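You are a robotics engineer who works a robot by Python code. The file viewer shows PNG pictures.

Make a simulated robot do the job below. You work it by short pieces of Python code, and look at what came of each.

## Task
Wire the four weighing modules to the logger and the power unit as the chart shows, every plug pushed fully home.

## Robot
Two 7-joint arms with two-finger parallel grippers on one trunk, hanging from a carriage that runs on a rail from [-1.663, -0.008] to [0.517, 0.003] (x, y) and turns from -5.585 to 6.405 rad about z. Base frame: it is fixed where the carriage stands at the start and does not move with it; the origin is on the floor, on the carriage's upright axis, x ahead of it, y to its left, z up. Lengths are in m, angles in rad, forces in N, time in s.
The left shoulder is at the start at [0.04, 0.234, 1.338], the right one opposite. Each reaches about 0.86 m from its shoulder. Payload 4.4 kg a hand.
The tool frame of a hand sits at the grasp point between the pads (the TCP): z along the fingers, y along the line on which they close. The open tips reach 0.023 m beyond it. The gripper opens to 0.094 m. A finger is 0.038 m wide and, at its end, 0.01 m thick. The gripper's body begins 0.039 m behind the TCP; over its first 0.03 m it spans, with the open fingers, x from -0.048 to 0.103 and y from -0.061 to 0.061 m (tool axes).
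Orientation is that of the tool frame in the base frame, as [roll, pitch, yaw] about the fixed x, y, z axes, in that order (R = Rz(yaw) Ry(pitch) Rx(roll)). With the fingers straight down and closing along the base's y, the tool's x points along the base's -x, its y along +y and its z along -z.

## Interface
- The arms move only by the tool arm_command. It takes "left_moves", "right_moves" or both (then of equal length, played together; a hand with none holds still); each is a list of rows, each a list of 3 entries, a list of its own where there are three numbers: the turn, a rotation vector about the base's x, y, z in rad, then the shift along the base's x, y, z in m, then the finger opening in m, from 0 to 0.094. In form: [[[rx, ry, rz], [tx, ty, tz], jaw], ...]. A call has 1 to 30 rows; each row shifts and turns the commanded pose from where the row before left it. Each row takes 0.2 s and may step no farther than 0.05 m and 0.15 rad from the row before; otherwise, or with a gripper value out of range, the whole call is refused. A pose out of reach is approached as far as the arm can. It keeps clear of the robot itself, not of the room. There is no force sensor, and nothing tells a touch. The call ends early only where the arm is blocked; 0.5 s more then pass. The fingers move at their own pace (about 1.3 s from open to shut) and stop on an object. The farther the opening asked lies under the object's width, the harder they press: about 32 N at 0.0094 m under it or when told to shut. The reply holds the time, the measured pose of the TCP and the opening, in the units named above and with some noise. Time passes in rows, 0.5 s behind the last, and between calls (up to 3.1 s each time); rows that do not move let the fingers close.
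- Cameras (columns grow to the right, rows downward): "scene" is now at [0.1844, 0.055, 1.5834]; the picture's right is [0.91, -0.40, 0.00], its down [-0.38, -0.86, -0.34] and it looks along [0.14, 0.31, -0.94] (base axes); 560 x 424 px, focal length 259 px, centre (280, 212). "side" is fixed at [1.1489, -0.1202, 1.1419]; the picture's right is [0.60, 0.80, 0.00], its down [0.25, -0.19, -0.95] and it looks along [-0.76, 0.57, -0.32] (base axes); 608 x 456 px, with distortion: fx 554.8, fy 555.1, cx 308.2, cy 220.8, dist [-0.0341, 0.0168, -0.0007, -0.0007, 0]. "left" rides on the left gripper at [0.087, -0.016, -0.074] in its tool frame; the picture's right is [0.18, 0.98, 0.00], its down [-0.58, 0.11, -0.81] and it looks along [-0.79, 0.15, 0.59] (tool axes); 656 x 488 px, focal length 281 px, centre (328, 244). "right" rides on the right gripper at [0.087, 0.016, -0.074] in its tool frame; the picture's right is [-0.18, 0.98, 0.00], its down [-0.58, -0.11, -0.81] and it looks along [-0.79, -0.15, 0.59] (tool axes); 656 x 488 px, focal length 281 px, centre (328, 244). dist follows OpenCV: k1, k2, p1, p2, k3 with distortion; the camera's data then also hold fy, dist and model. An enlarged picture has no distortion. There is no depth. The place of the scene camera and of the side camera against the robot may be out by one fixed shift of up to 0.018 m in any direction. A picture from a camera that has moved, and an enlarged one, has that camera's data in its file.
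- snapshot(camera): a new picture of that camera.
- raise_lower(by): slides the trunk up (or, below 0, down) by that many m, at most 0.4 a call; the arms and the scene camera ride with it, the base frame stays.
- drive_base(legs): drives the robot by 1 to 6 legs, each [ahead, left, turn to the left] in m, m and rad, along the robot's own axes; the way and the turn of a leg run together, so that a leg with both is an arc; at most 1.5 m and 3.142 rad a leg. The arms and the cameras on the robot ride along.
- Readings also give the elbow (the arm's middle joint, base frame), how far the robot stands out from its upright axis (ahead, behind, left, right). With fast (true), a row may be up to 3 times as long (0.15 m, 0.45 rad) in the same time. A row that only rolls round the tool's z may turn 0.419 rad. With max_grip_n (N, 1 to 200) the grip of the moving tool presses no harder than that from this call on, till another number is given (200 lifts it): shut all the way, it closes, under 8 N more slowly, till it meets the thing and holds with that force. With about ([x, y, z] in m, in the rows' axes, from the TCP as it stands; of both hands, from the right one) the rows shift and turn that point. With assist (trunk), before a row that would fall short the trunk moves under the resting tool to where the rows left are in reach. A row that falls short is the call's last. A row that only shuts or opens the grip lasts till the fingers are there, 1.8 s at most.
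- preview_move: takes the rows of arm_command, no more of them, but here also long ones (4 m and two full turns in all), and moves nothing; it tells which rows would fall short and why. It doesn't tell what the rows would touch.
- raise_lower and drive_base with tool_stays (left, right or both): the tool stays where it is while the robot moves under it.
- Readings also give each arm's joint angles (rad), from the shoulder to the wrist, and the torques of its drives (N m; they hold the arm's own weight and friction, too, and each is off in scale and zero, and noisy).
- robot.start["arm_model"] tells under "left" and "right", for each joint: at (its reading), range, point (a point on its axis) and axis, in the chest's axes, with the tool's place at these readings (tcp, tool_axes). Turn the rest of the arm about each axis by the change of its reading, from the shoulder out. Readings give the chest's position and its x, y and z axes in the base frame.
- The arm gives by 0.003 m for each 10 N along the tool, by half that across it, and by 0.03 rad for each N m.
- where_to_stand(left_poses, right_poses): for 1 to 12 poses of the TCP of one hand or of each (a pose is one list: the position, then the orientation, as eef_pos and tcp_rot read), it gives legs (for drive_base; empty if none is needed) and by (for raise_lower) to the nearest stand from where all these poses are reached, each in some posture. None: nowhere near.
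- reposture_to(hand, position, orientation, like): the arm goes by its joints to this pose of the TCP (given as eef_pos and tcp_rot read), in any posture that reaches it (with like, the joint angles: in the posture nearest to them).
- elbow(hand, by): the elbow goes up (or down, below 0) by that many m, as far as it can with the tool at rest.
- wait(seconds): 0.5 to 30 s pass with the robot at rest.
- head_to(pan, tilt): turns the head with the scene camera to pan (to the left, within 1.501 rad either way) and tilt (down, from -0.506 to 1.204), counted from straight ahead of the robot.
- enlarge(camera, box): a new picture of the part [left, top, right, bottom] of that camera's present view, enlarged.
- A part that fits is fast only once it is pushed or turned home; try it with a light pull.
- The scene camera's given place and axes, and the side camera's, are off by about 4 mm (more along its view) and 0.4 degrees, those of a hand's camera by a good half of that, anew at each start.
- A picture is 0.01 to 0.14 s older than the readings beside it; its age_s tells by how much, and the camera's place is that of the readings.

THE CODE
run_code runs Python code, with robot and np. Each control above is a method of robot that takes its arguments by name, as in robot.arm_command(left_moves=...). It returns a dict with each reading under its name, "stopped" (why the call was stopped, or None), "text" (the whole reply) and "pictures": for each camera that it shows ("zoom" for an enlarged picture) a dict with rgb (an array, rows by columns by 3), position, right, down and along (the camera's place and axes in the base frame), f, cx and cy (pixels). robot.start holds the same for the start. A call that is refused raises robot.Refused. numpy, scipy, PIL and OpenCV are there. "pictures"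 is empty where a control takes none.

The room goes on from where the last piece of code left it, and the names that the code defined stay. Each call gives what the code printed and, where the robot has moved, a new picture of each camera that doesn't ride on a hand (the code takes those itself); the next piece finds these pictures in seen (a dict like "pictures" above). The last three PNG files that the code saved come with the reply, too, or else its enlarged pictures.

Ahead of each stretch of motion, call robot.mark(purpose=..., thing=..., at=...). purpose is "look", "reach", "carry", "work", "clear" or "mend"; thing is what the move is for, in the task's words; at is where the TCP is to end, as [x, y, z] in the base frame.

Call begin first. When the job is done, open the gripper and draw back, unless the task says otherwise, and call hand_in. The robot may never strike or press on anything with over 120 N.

Request:
begin()

```text
The code runs in /workdir/runs/start0.
clock: 0.0
left_eef_pos: [0.347, 0.4022, 1.0362]
left_tcp_rot: [-3.142, 0.001, -3.141]
left_gripper_width: 0.0942
left_joint angles: [-0.038, 0.805, 0.079, 2.196, 0.916, -2.004, 0.429]
left_joint torques: [7.52, 11.59, 5.63, 5.34, -0.07, -0.04, 0.09]
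left_elbow: [0.06, 0.5057, 1.0794]
right_eef_pos: [0.4411, 0.0836, 1.0678]
right_tcp_rot: [3.141, 0.0, -3.141]
right_gripper_width: 0.0938
right_joint angles: [0.878, -0.012, -1.068, 1.646, 0.833, -2.011, 1.302]
right_joint torques: [16.81, -4.9, 6.25, 5.15, 0.11, -0.11, -0.06]
right_elbow: [0.3334, -0.204, 1.1103]
trunk travel left (down, up): [-0.475, 0.295]
robot x, y, heading: [-0.0012, 0.0004, -0.002]
stands out: [0.489, 0.094, 0.588, 0.302]
chest position: [-0.0004, -0.0005, 1.3374]
chest axes: [[1.0, 0.0, 0.0], [0.0, 1.0, 0.0], [0.0, 0.0, 1.0]]
head pan, tilt: [1.154, 1.229]
at 0 s; pictures: scene, side
```

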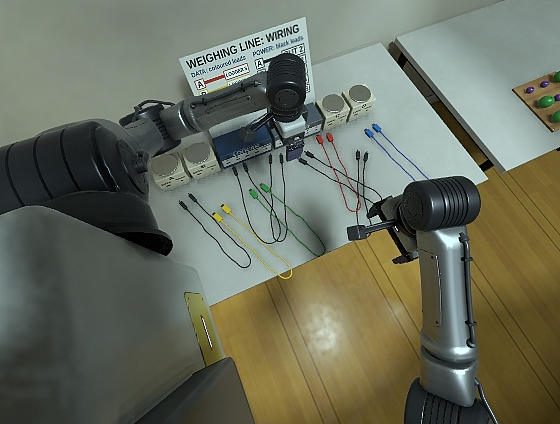

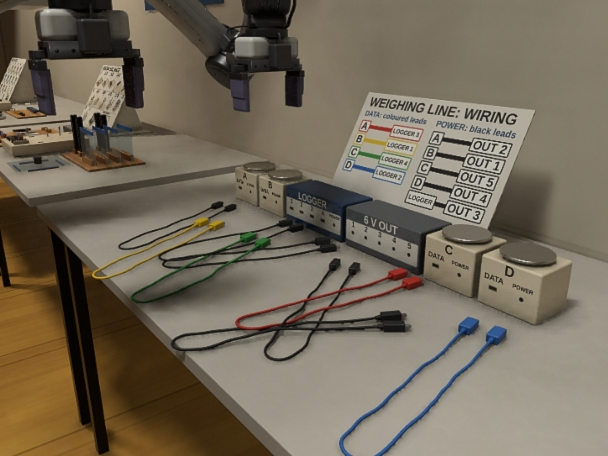

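```python
import os, pprint
print(os.getcwd())
for k,v in robot.start.items():
    if k not in('pictures','text'): print(k, v)
for k,v in robot.start['pictures'].items():
    print(k,{a:b for a,b in v.items() if a!='rgb'})
r=robot.enlarge(camera='side',box=[330,80,550,245])
r=robot.enlarge(camera='side',box=[225,150,385,270])
r=robot.enlarge(camera='side',box=[335,190,585,377])
print(r['text'])
```

```text
/workdir/runs/start0
stopped None
clock 0.0
left_eef_pos [0.347, 0.4022, 1.0362]
left_tcp_rot [-3.142, 0.001, -3.141]
left_gripper_width 0.0942
left_joint angles [-0.038, 0.805, 0.079, 2.196, 0.916, -2.004, 0.429]
left_joint torques [7.52, 11.59, 5.63, 5.34, -0.07, -0.04, 0.09]
left_elbow [0.06, 0.5057, 1.0794]
right_eef_pos [0.4411, 0.0836, 1.0678]
right_tcp_rot [3.141, 0.0, -3.141]
right_gripper_width 0.0938
right_joint angles [0.878, -0.012, -1.068, 1.646, 0.833, -2.011, 1.302]
right_joint torques [16.81, -4.9, 6.25, 5.15, 0.11, -0.11, -0.06]
right_elbow [0.3334, -0.204, 1.1103]
trunk travel left (down, up) [-0.475, 0.295]
robot x, y, heading [-0.0012, 0.0004, -0.002]
stands out [0.489, 0.094, 0.588, 0.302]
chest position [-0.0004, -0.0005, 1.3374]
chest axes [[1.0, 0.0, 0.0], [0.0, 1.0, 0.0], [0.0, 0.0, 1.0]]
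head pan, tilt [1.154, 1.229]
arm_model {'left': {'at': [-0.03875, 0.8039, 0.07802, 2.19632, 0.91717, -2.00451, 0.42935], 'range': [[-1.15192, 2.96706], [-0.40143, 2.56563], [-2.56563, 2.56563], [0.03491, 2.51327], [-2.86234, 2.86234], [-2.00713, 2.00713], [-3.00197, 3.00197]], 'point': [[0.04, 0.1614, 0.0], [0.04, 0.2343, 0.0], [0.037, 0.3153, -0.0779], [0.0612, 0.5057, -0.2591], [0.1647, 0.4856, -0.2326], [0.3473, 0.402, -0.1396], [0.3473, 0.402, -0.1946]], 'axis': [[0.0, -1.0, 0.0], [0.9993, 0.0, -0.0387], [0.0268, -0.7201, 0.6933], [0.0501, -0.6917, -0.7204], [-0.8251, 0.3778, -0.4201], [-0.4164, -0.9092, 0.0], [0.0001, 0.0, 1.0]], 'slides': [False, False, False, False, False, False, False], 'tcp': [0.3473, 0.402, -0.3016], 'tool_axes': [[-1.0, 0.0, 0.0001], [0.0, 1.0, 0.0], [-0.0001, 0.0, -1.0]]}, 'right': {'at': [0.87773, -0.01257, -1.06744, 1.64619, 0.83305, -2.0101, 1.30132], 'range': [[-1.15192, 2.96706], [-0.40143, 2.56563], [-2.56563, 2.56563], [0.03491, 2.51327], [-2.86234, 2.86234], [-2.00713, 2.00713], [-3.00197, 3.00197]], 'point': [[0.04, -0.1614, 0.0], [0.04, -0.2344, 0.0], [0.1264, -0.2329, -0.0718], [0.3374, -0.2022, -0.2274], [0.3872, -0.1089, -0.2022], [0.4405, 0.0842, -0.1081], [0.4405, 0.0842, -0.1631]], 'axis': [[0.0, -1.0, 0.0], [-0.6389, 0.0, -0.7693], [0.7692, 0.0126, -0.6389], [0.5644, -0.4823, 0.67], [0.2409, 0.8725, 0.4252], [0.9639, -0.2663, 0.0003], [0.0003, -0.0002, -1.0]], 'slides': [False, False, False, False, False, False, False], 'tcp': [0.4406, 0.0842, -0.2701], 'tool_axes': [[-1.0, 0.0001, -0.0003], [0.0001, 1.0, -0.0002], [0.0003, -0.0002, -1.0]]}}
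scene {'position': array([0.1844, 0.055 , 1.5834]), 'right': array([ 0.9145, -0.4045,  0.    ]), 'down': array([-0.3811, -0.8617, -0.3351]), 'along': array([ 0.1355,  0.3065, -0.9422]), 'f': 259.0, 'cx': 280.0, 'cy': 212.0, 'age_s': 0.04}
right {'position': array([0.3549, 0.1014, 1.1399]), 'right': array([1.846e-01, 9.828e-01, 8.000e-04]), 'down': array([ 0.5812, -0.1098,  0.8063]), 'along': array([ 0.7925, -0.1484, -0.5915]), 'f': 280.7, 'cx': 328.0, 'cy': 244.0, 'age_s': 0.04}
left {'position': array([0.2622, 0.3844, 1.1122]), 'right': array([-1.837e-01,  9.830e-01,  3.000e-04]), 'down': array([0.5825, 0.1086, 0.8056]), 'along': array([ 0.7919,  0.1481, -0.5925]), 'f': 280.7, 'cx': 328.0, 'cy': 244.0, 'age_s': 0.038}
side {'position': array([ 1.1489, -0.1202,  1.1419]), 'right': array([0.6045, 0.7966, 0.    ]), 'down': array([ 0.2522, -0.1914, -0.9486]), 'along': array([-0.7556,  0.5734, -0.3166]), 'f': 554.8, 'cx': 308.2, 'cy': 220.8, 'fy': 555.1, 'dist': array([-0.0341,  0.0168, -0.0007, -0.0007,  0.    ]), 'model': 'radial', 'age_s': 0.052}
2.40 times; it has an f, cx and cy of its own
at 0 s; pictures: 002_zoom.png, 003_zoom.png, 004_zoom.png
```

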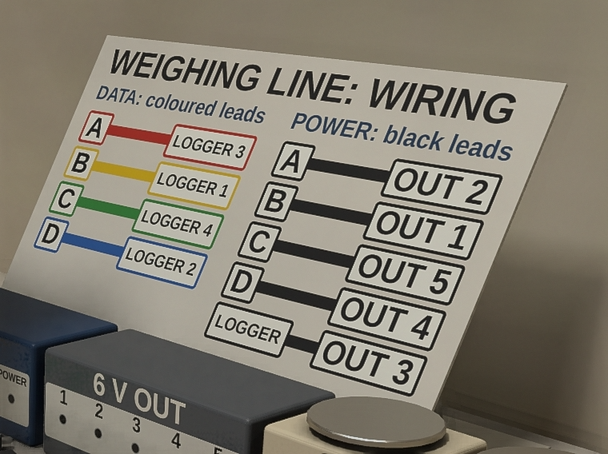

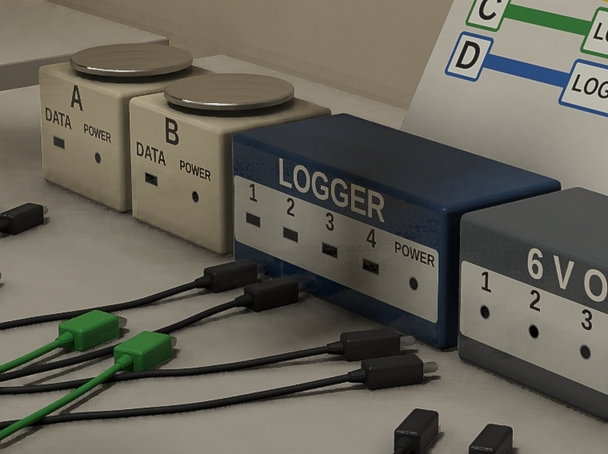

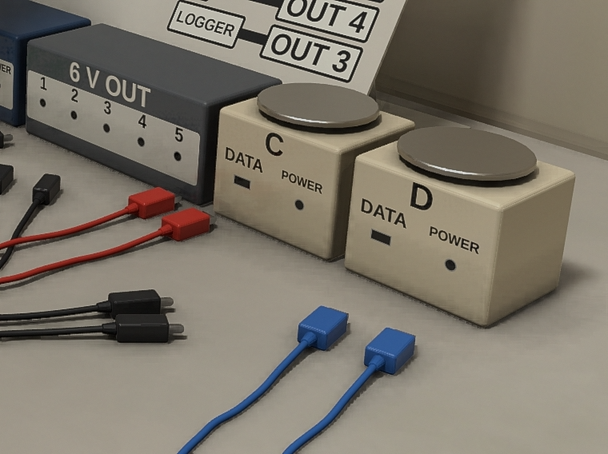

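```python
from PIL import Image
import cv2
def save(p,name,scale=1):
    im=Image.fromarray(np.asarray(p['rgb'] if isinstance(p,dict) else p).astype(np.uint8))
    if scale!=1: im=im.resize((int(im.width*scale),int(im.height*scale)),Image.LANCZOS)
    im.save(name+'.png')
rl=robot.snapshot(camera='left'); rr=robot.snapshot(camera='right')
print(rl['pictures'].keys(), rl['text'])
L0=rl['pictures']['left']; R0=rr['pictures']['right']
save(L0,'L0',1.5); save(R0,'R0',1.5)
z=robot.enlarge(camera='scene',box=[140,70,440,300])['pictures']['zoom']
save(z,'S0',2)
print({a:b for a,b in z.items() if a!='rgb'}, z['rgb'].shape)
```

```text
dict_keys(['left']) taken
{'position': array([0.1844, 0.055 , 1.5834]), 'right': array([ 0.9145, -0.4045,  0.    ]), 'down': array([-0.3811, -0.8617, -0.3351]), 'along': array([ 0.1355,  0.3065, -0.9422]), 'f': 477.4, 'cx': 261.6, 'cy': 261.8, 'age_s': 0.04} (424, 560, 3)
at 0 s; pictures: L0.png, R0.png, S0.png
```

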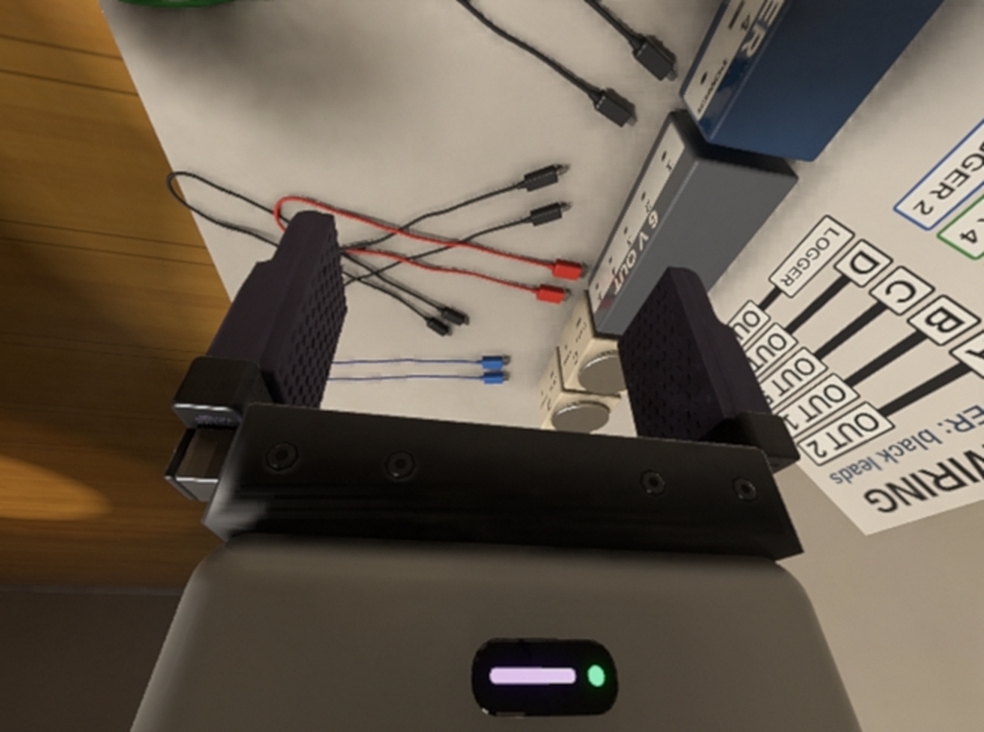

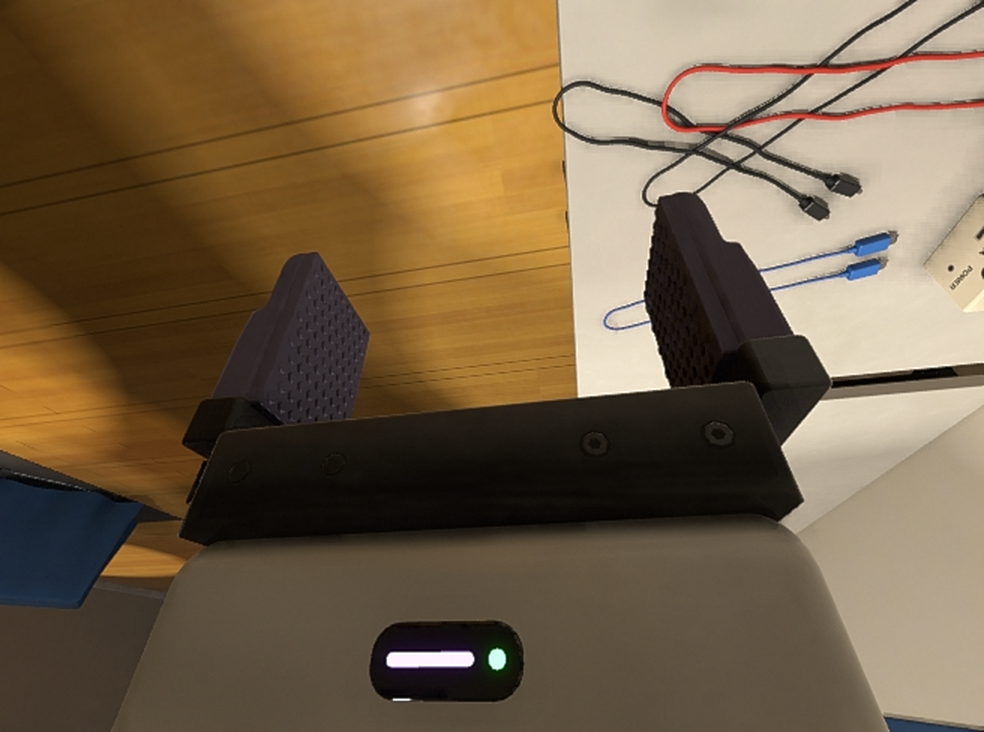

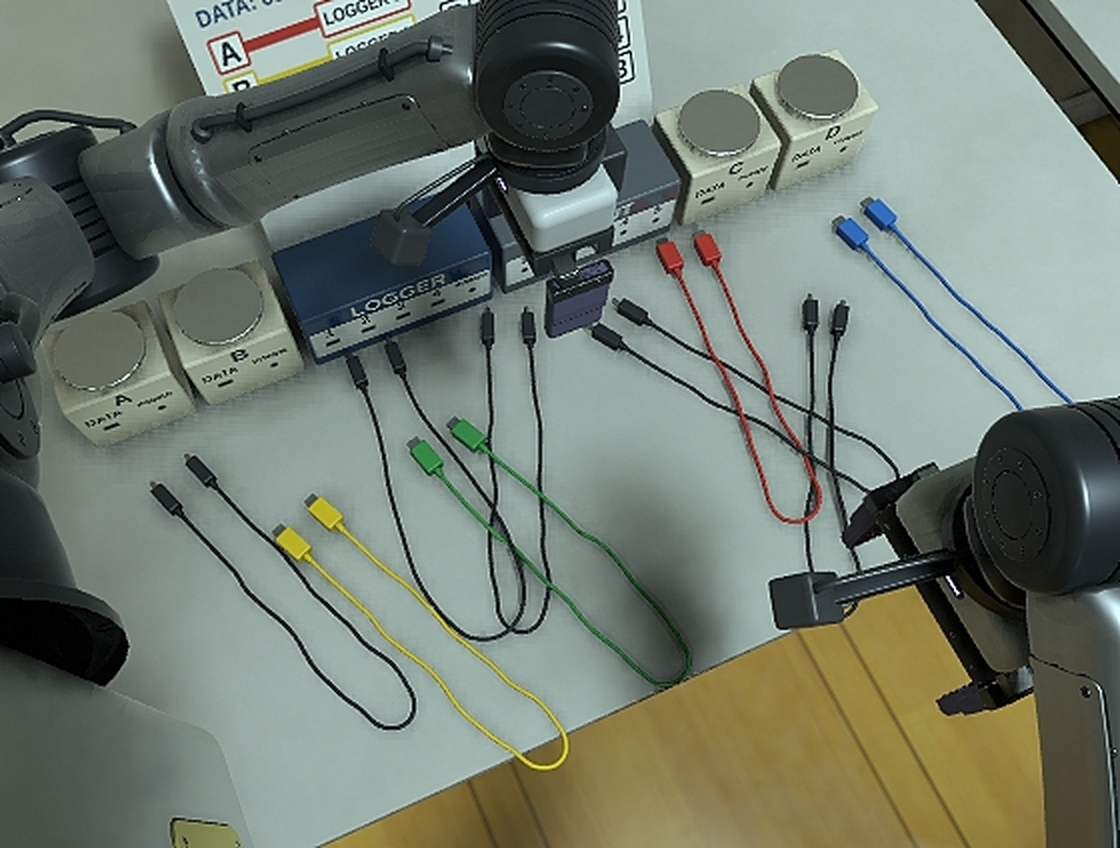

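```python
from scipy.spatial.transform import Rotation as Rot
from scipy.optimize import least_squares
np.set_printoptions(precision=4,suppress=True,linewidth=160)
def ray(p,u,v):
    x=(u-p['cx'])/p['f']; y=(v-p['cy'])/p.get('fy',p['f'])
    if 'dist' in p and p['dist'] is not None:
        K=np.array([[p['f'],0,p['cx']],[0,p['fy'],p['cy']],[0,0,1]])
        x,y=cv2.undistortPoints(np.array([[[u,v]]],float),K,np.array(p['dist']))[0,0]
    d=np.array(p['along'])+x*np.array(p['right'])+y*np.array(p['down'])
    return np.array(p['position'],float), d/np.linalg.norm(d)
def proj(p,X):
    X=np.asarray(X,float); d=X-np.array(p['position'])
    z=d@np.array(p['along']); 
    return np.stack([p['cx']+p['f']*(d@np.array(p['right']))/z, p['cy']+p.get('fy',p['f'])*(d@np.array(p['down']))/z],-1)
def onz(p,u,v,z):
    o,d=ray(p,u,v); return o+d*(z-o[2])/d[2]
def onplane(p,u,v,p0,n):
    o,d=ray(p,u,v); return o+d*((np.array(p0)-o)@n)/(d@n)
def tri(obs):
    A=np.zeros((3,3));b=np.zeros(3);rs=[]
    for p,u,v in obs:
        o,d=ray(p,u,v); M=np.eye(3)-np.outer(d,d); A+=M;b+=M@o; rs.append((o,M))
    X=np.linalg.solve(A,b)
    return X,[round(float(np.linalg.norm(M@(X-o)))*1000,1) for o,M in rs]
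def zoom(cam,box,name=None,scale=1):
    z=robot.enlarge(camera=cam,box=[int(round(b)) for b in box])['pictures']['zoom']
    if name: save(z,name,scale)
    return z
Z={}
Z['sc1']=zoom('scene',[145,135,265,226],'sc1',2)
Z['sc2']=zoom('scene',[220,120,340,211],'sc2',2)
Z['sc3']=zoom('scene',[295,80,415,171],'sc3',2)
```

```text
at 0 s; pictures: sc1.png, sc2.png, sc3.png
```

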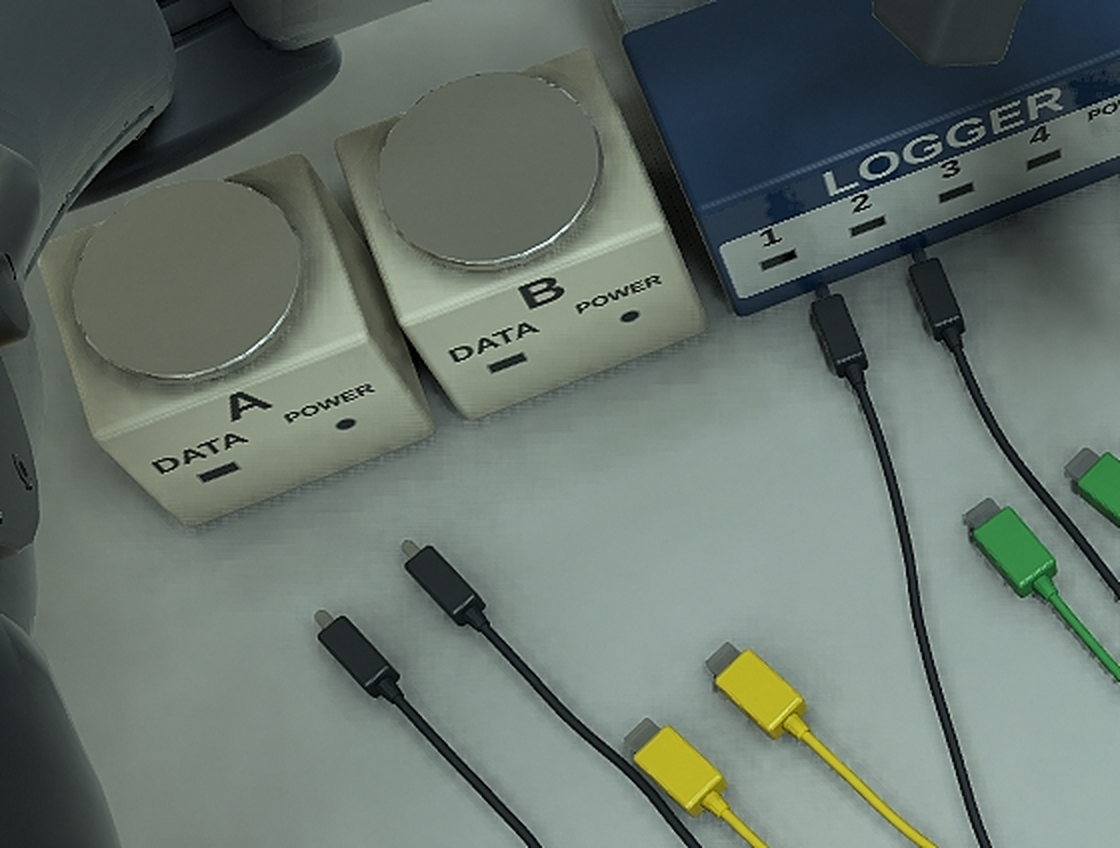

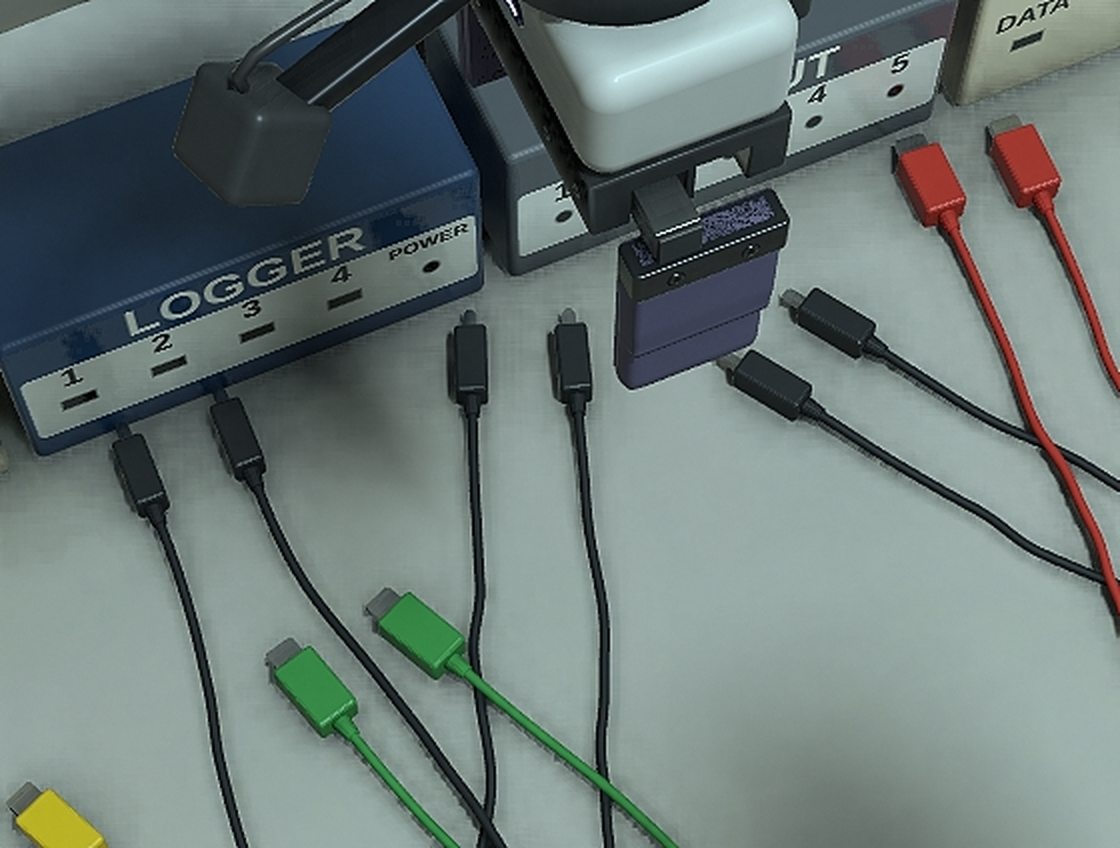

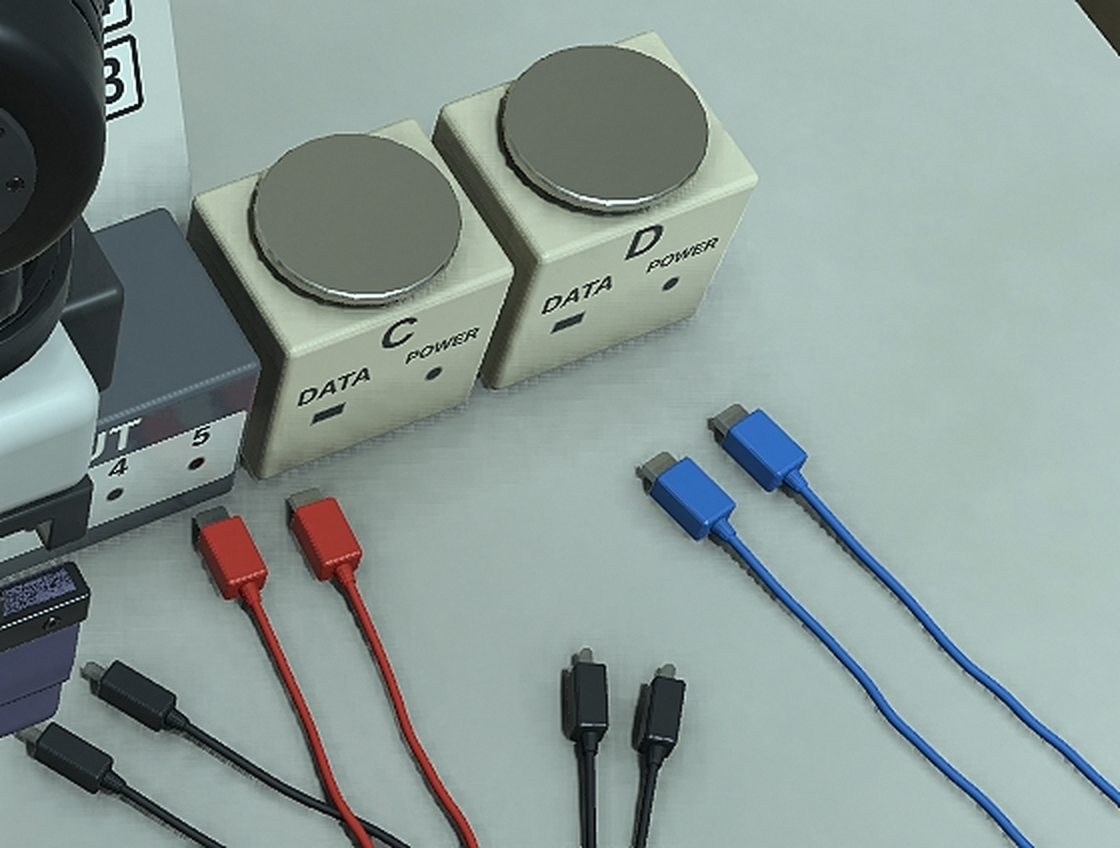

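```python
Z['sd1']=zoom('side',[190,155,320,252],'sd1',2)
Z['sd2']=zoom('side',[280,185,430,297],'sd2',2)
Z['sd3']=zoom('side',[375,215,575,365],'sd3',2)
```

```text
at 0 s; pictures: sd1.png, sd2.png, sd3.png
```

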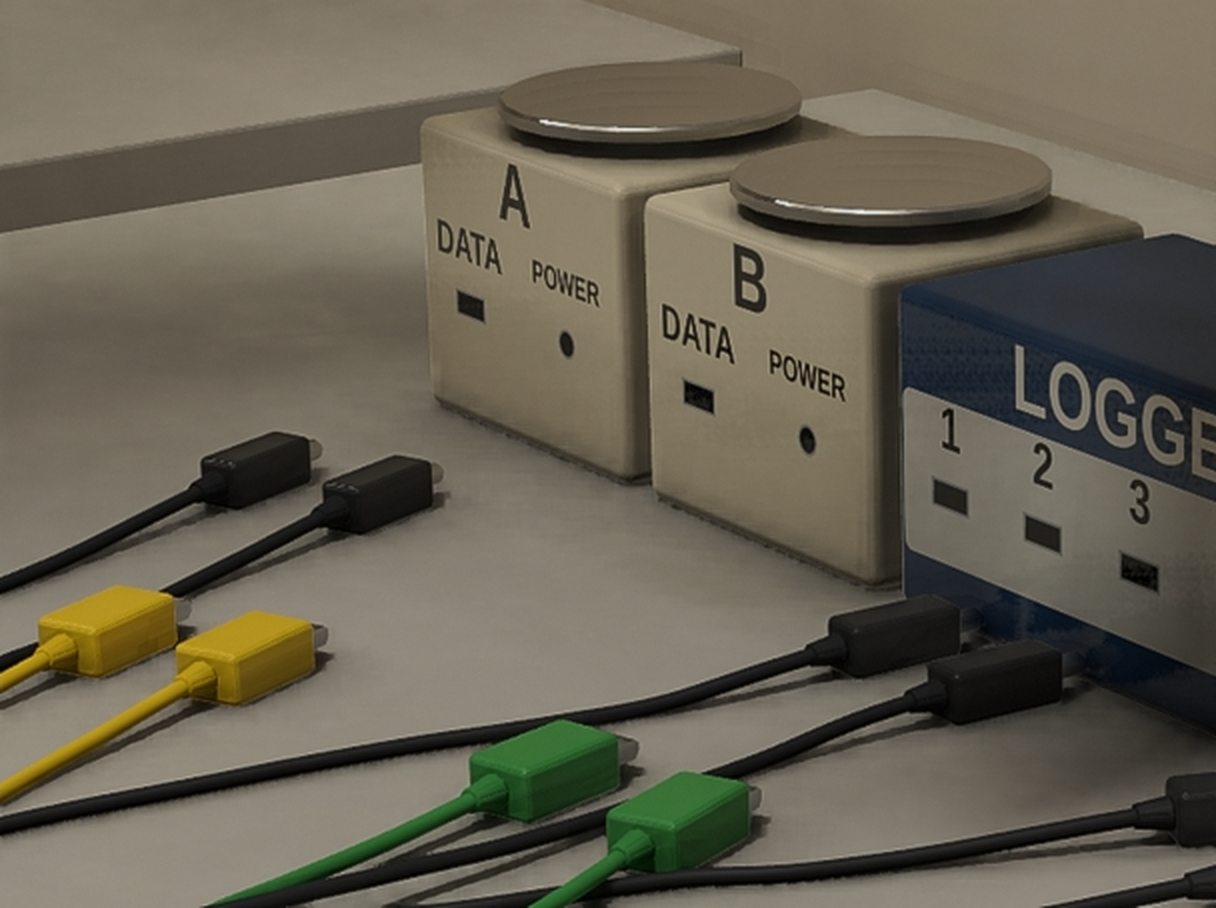

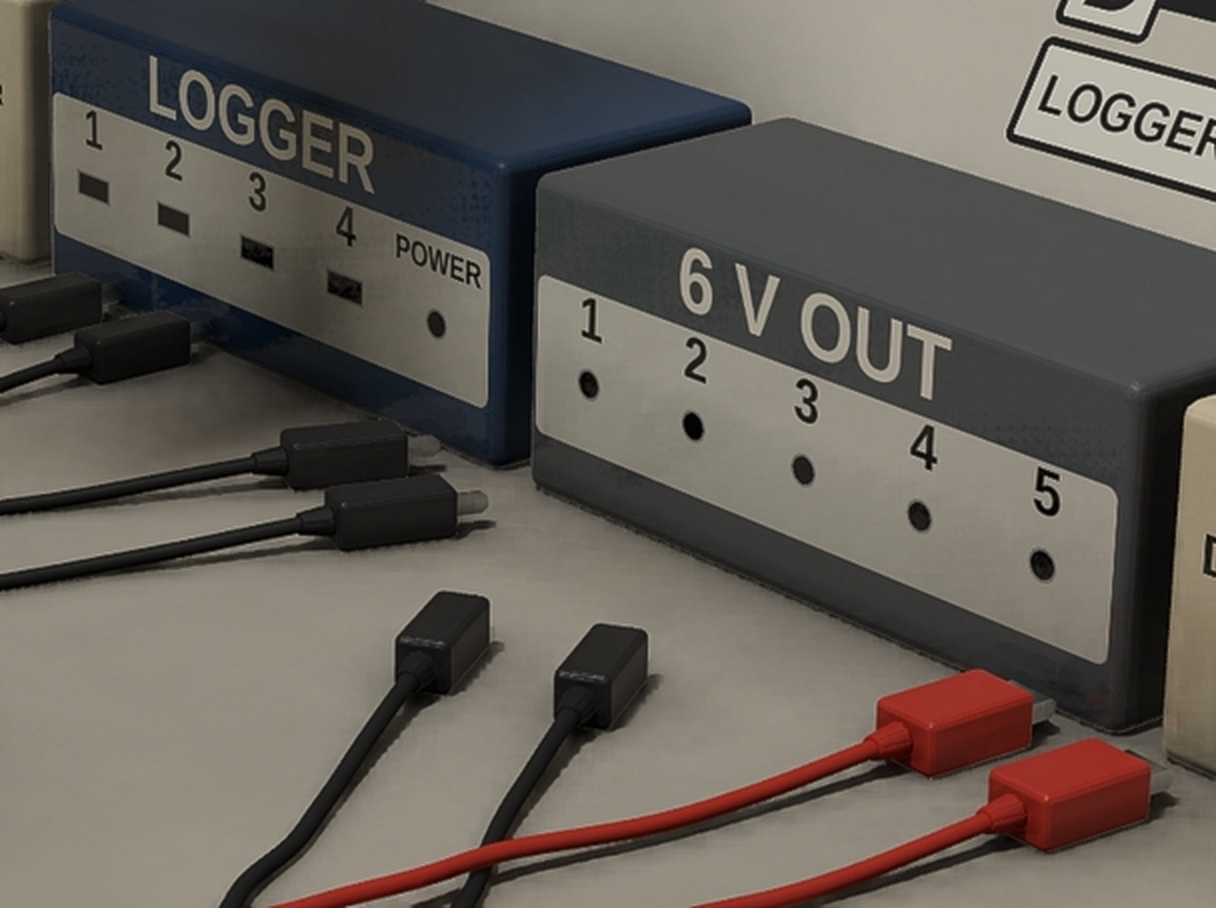

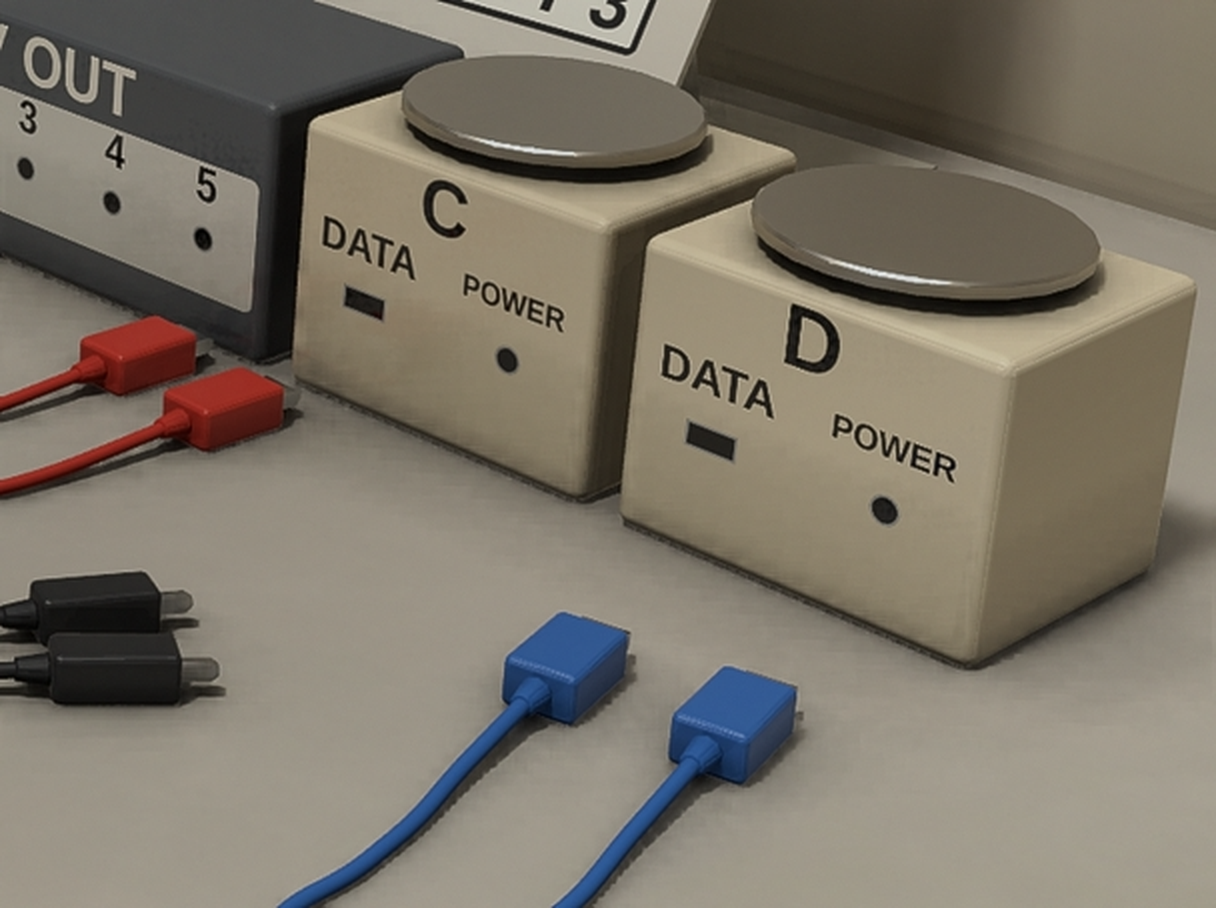

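```python
obs={
'Ad':[('sc1',219,472),('sd1',471,306)],'Ap':[('sc1',345,424),('sd1',567,344)],
'Bd':[('sc1',507,363),('sd1',699,397)],'Bp':[('sc1',630,316),('sd1',808,440)],
'L1':[('sc1',778,260),('sd1',950,497)],'L2':[('sc1',868,226),('sd1',1043,534)],'L3':[('sc1',956,192),('sd1',1139,572)],
'L4':[('sc2',344,299),('sd2',345,287)],'Lp':[('sc2',431,266),('sd2',436,324)],
'O1':[('sc2',564,216),('sd2',589,385)],'O4':[('sc2',813,122),('sd2',919,516)],'O5':[('sc2',895,91),('sd2',1042,565)],
'Cd':[('sc3',328,413),('sd3',364,302)],'Cp':[('sc3',434,373),('sd3',507,360)],
'Dd':[('sc3',568,322),('sd3',711,441)],'Dp':[('sc3',671,284),('sd3',885,510)],
'Dcorner':[('sc3',696,317),('sd3',972,665)],'Dtop':[('sc3',756,182),('sd3',1012,372)],
'Acorner':[('sc1',190,527),('sd1',437,400)],
}
S0={}
for k,o in obs.items():
    X,e=tri([(Z[n],u/2,v/2) for n,u,v in o]); S0[k]=X; print(k,X,e)
Z['l1']=zoom('left',[300,0,520,164],'l1',2)
Z['l2']=zoom('left',[270,150,460,291],'l2',2)
Z['r1']=zoom('right',[480,80,656,211],'r1',2)
```

```text
Ad [-0.0091  0.5508  0.7865] [2.8, 2.8]
Ap [0.0383 0.5512 0.7864] [2.6, 2.6]
Bd [0.1002 0.5513 0.7864] [2.5, 2.5]
Bp [0.1481 0.5515 0.7865] [2.4, 2.4]
L1 [0.2066 0.5518 0.7864] [2.4, 2.4]
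L2 [0.2427 0.5519 0.7864] [2.3, 2.3]
L3 [0.2785 0.5521 0.7865] [2.3, 2.3]
L4 [0.3142 0.5524 0.7863] [2.1, 2.1]
Lp [0.3501 0.5524 0.7863] [2.2, 2.2]
O1 [0.406  0.5527 0.7861] [2.0, 2.0]
O4 [0.5132 0.5532 0.786 ] [1.6, 1.6]
O5 [0.5492 0.5533 0.786 ] [1.5, 1.5]
Cd [0.6081 0.5537 0.7861] [1.4, 1.4]
Cp [0.656  0.5539 0.7859] [1.4, 1.4]
Dd [0.7178 0.5544 0.7857] [1.2, 1.2]
Dp [0.7658 0.5543 0.7857] [0.9, 0.9]
Dcorner [0.7908 0.5561 0.7541] [0.2, 0.2]
Dtop [0.79   0.557  0.8291] [0.5, 0.5]
Acorner [-0.0329  0.5529  0.7548] [2.8, 2.8]
at 0 s; pictures: l1.png, l2.png, r1.png
```

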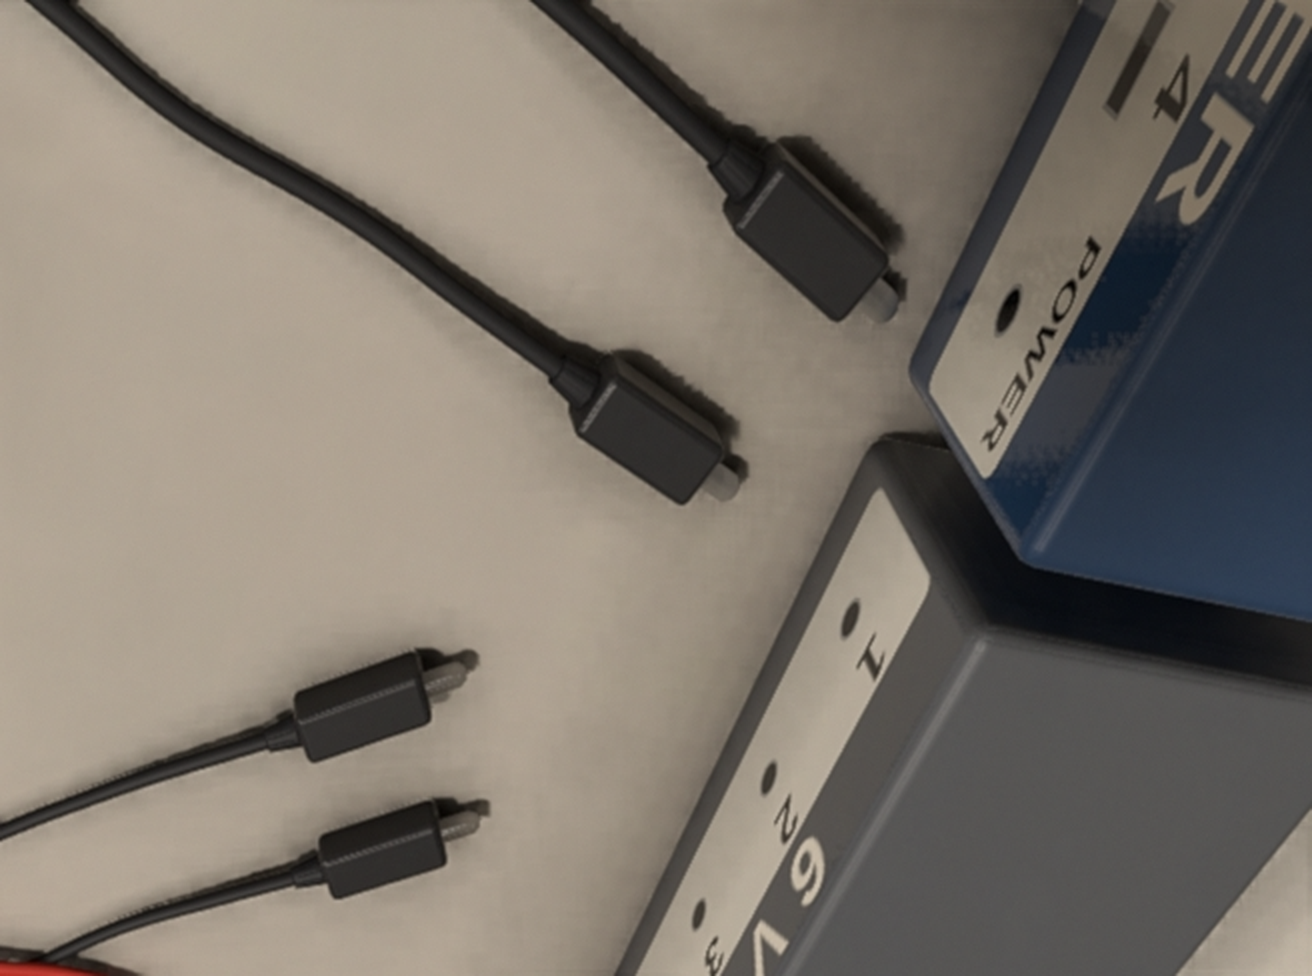

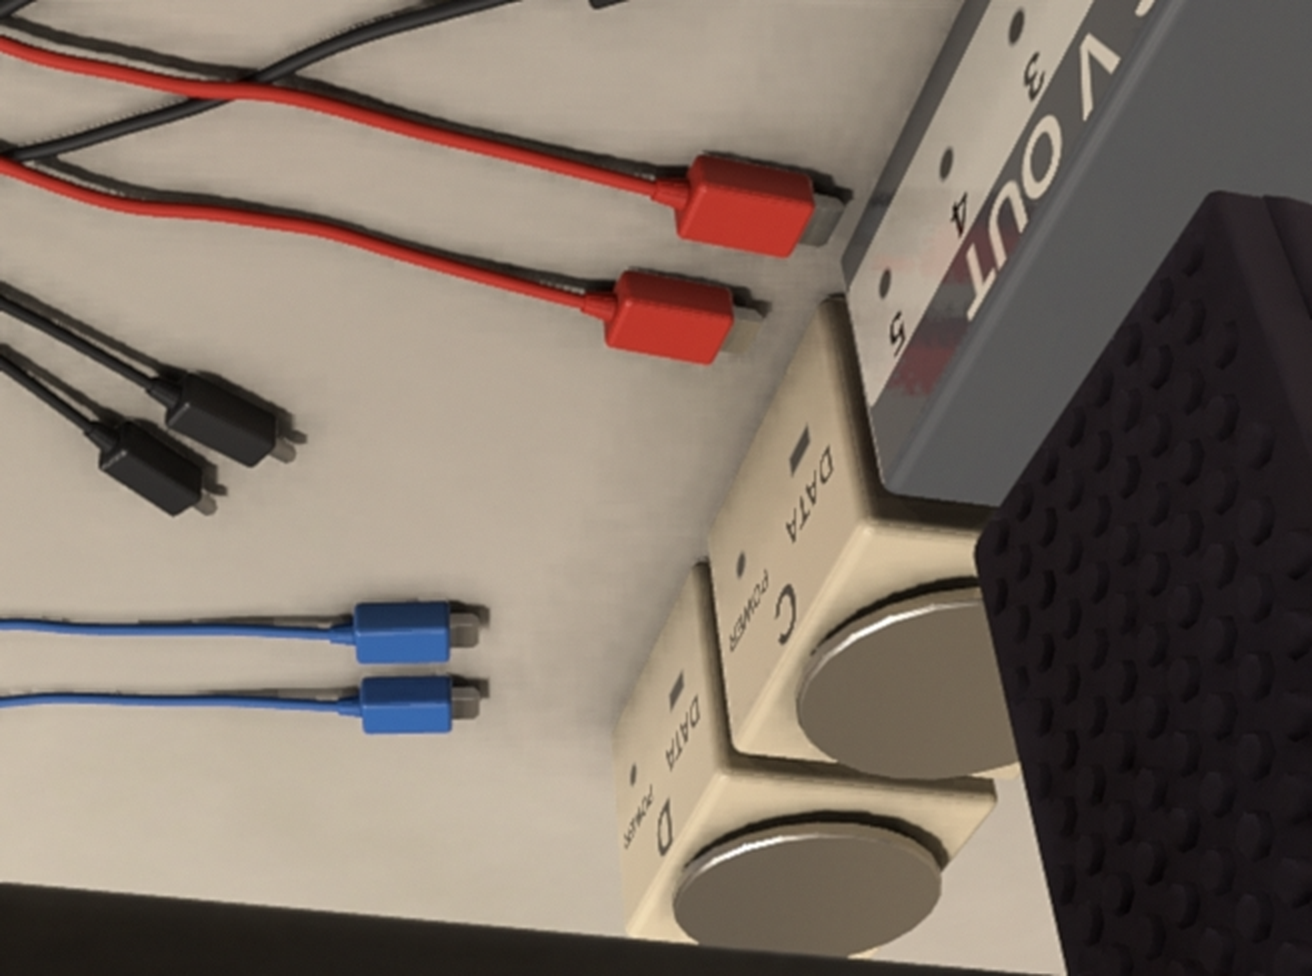

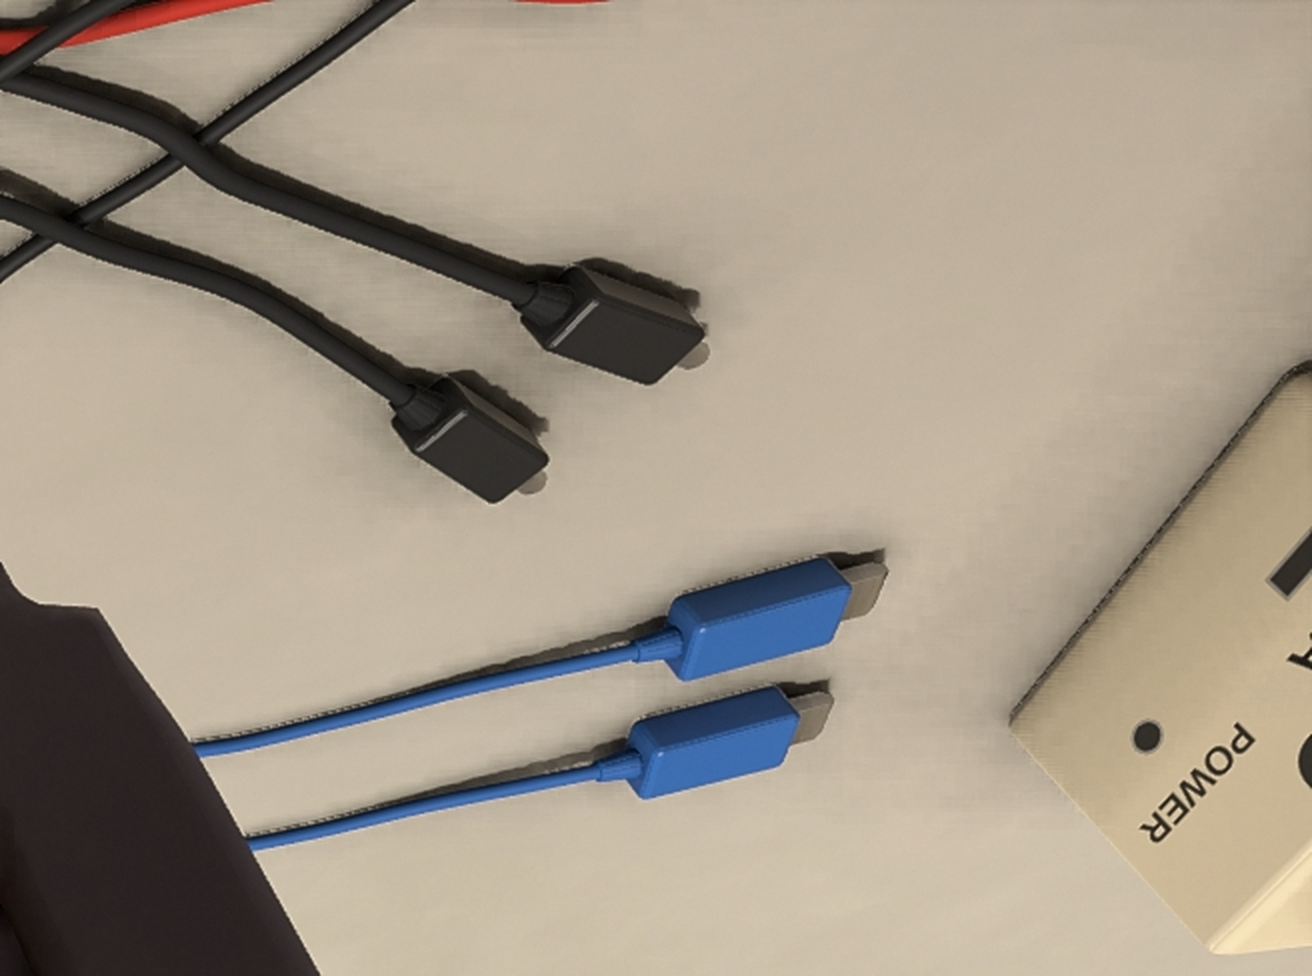

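```python
Z['gl']=zoom('side',[180,0,340,120],'gl',2)
Z['gr']=zoom('side',[5,0,165,120],'gr',2)
Z['sd4']=zoom('side',[80,190,420,445],'sd4',2)
st=robot.start
for h,n in(('left','gl'),('right','gr')):
    P=np.array(st[h+'_eef_pos']); print(h,proj(Z[n],P)*2, proj(Z[n],P+[0,0,-0.023])*2,proj(Z[n],P+[0,0,0.039])*2)
```

```text
left [666.9576 769.3782] [669.3005 872.3496] [662.9007 591.0757]
right [657.9759 759.2987] [675.3287 901.1225] [627.68   511.6926]
at 0 s; pictures: gl.png, gr.png, sd4.png
```

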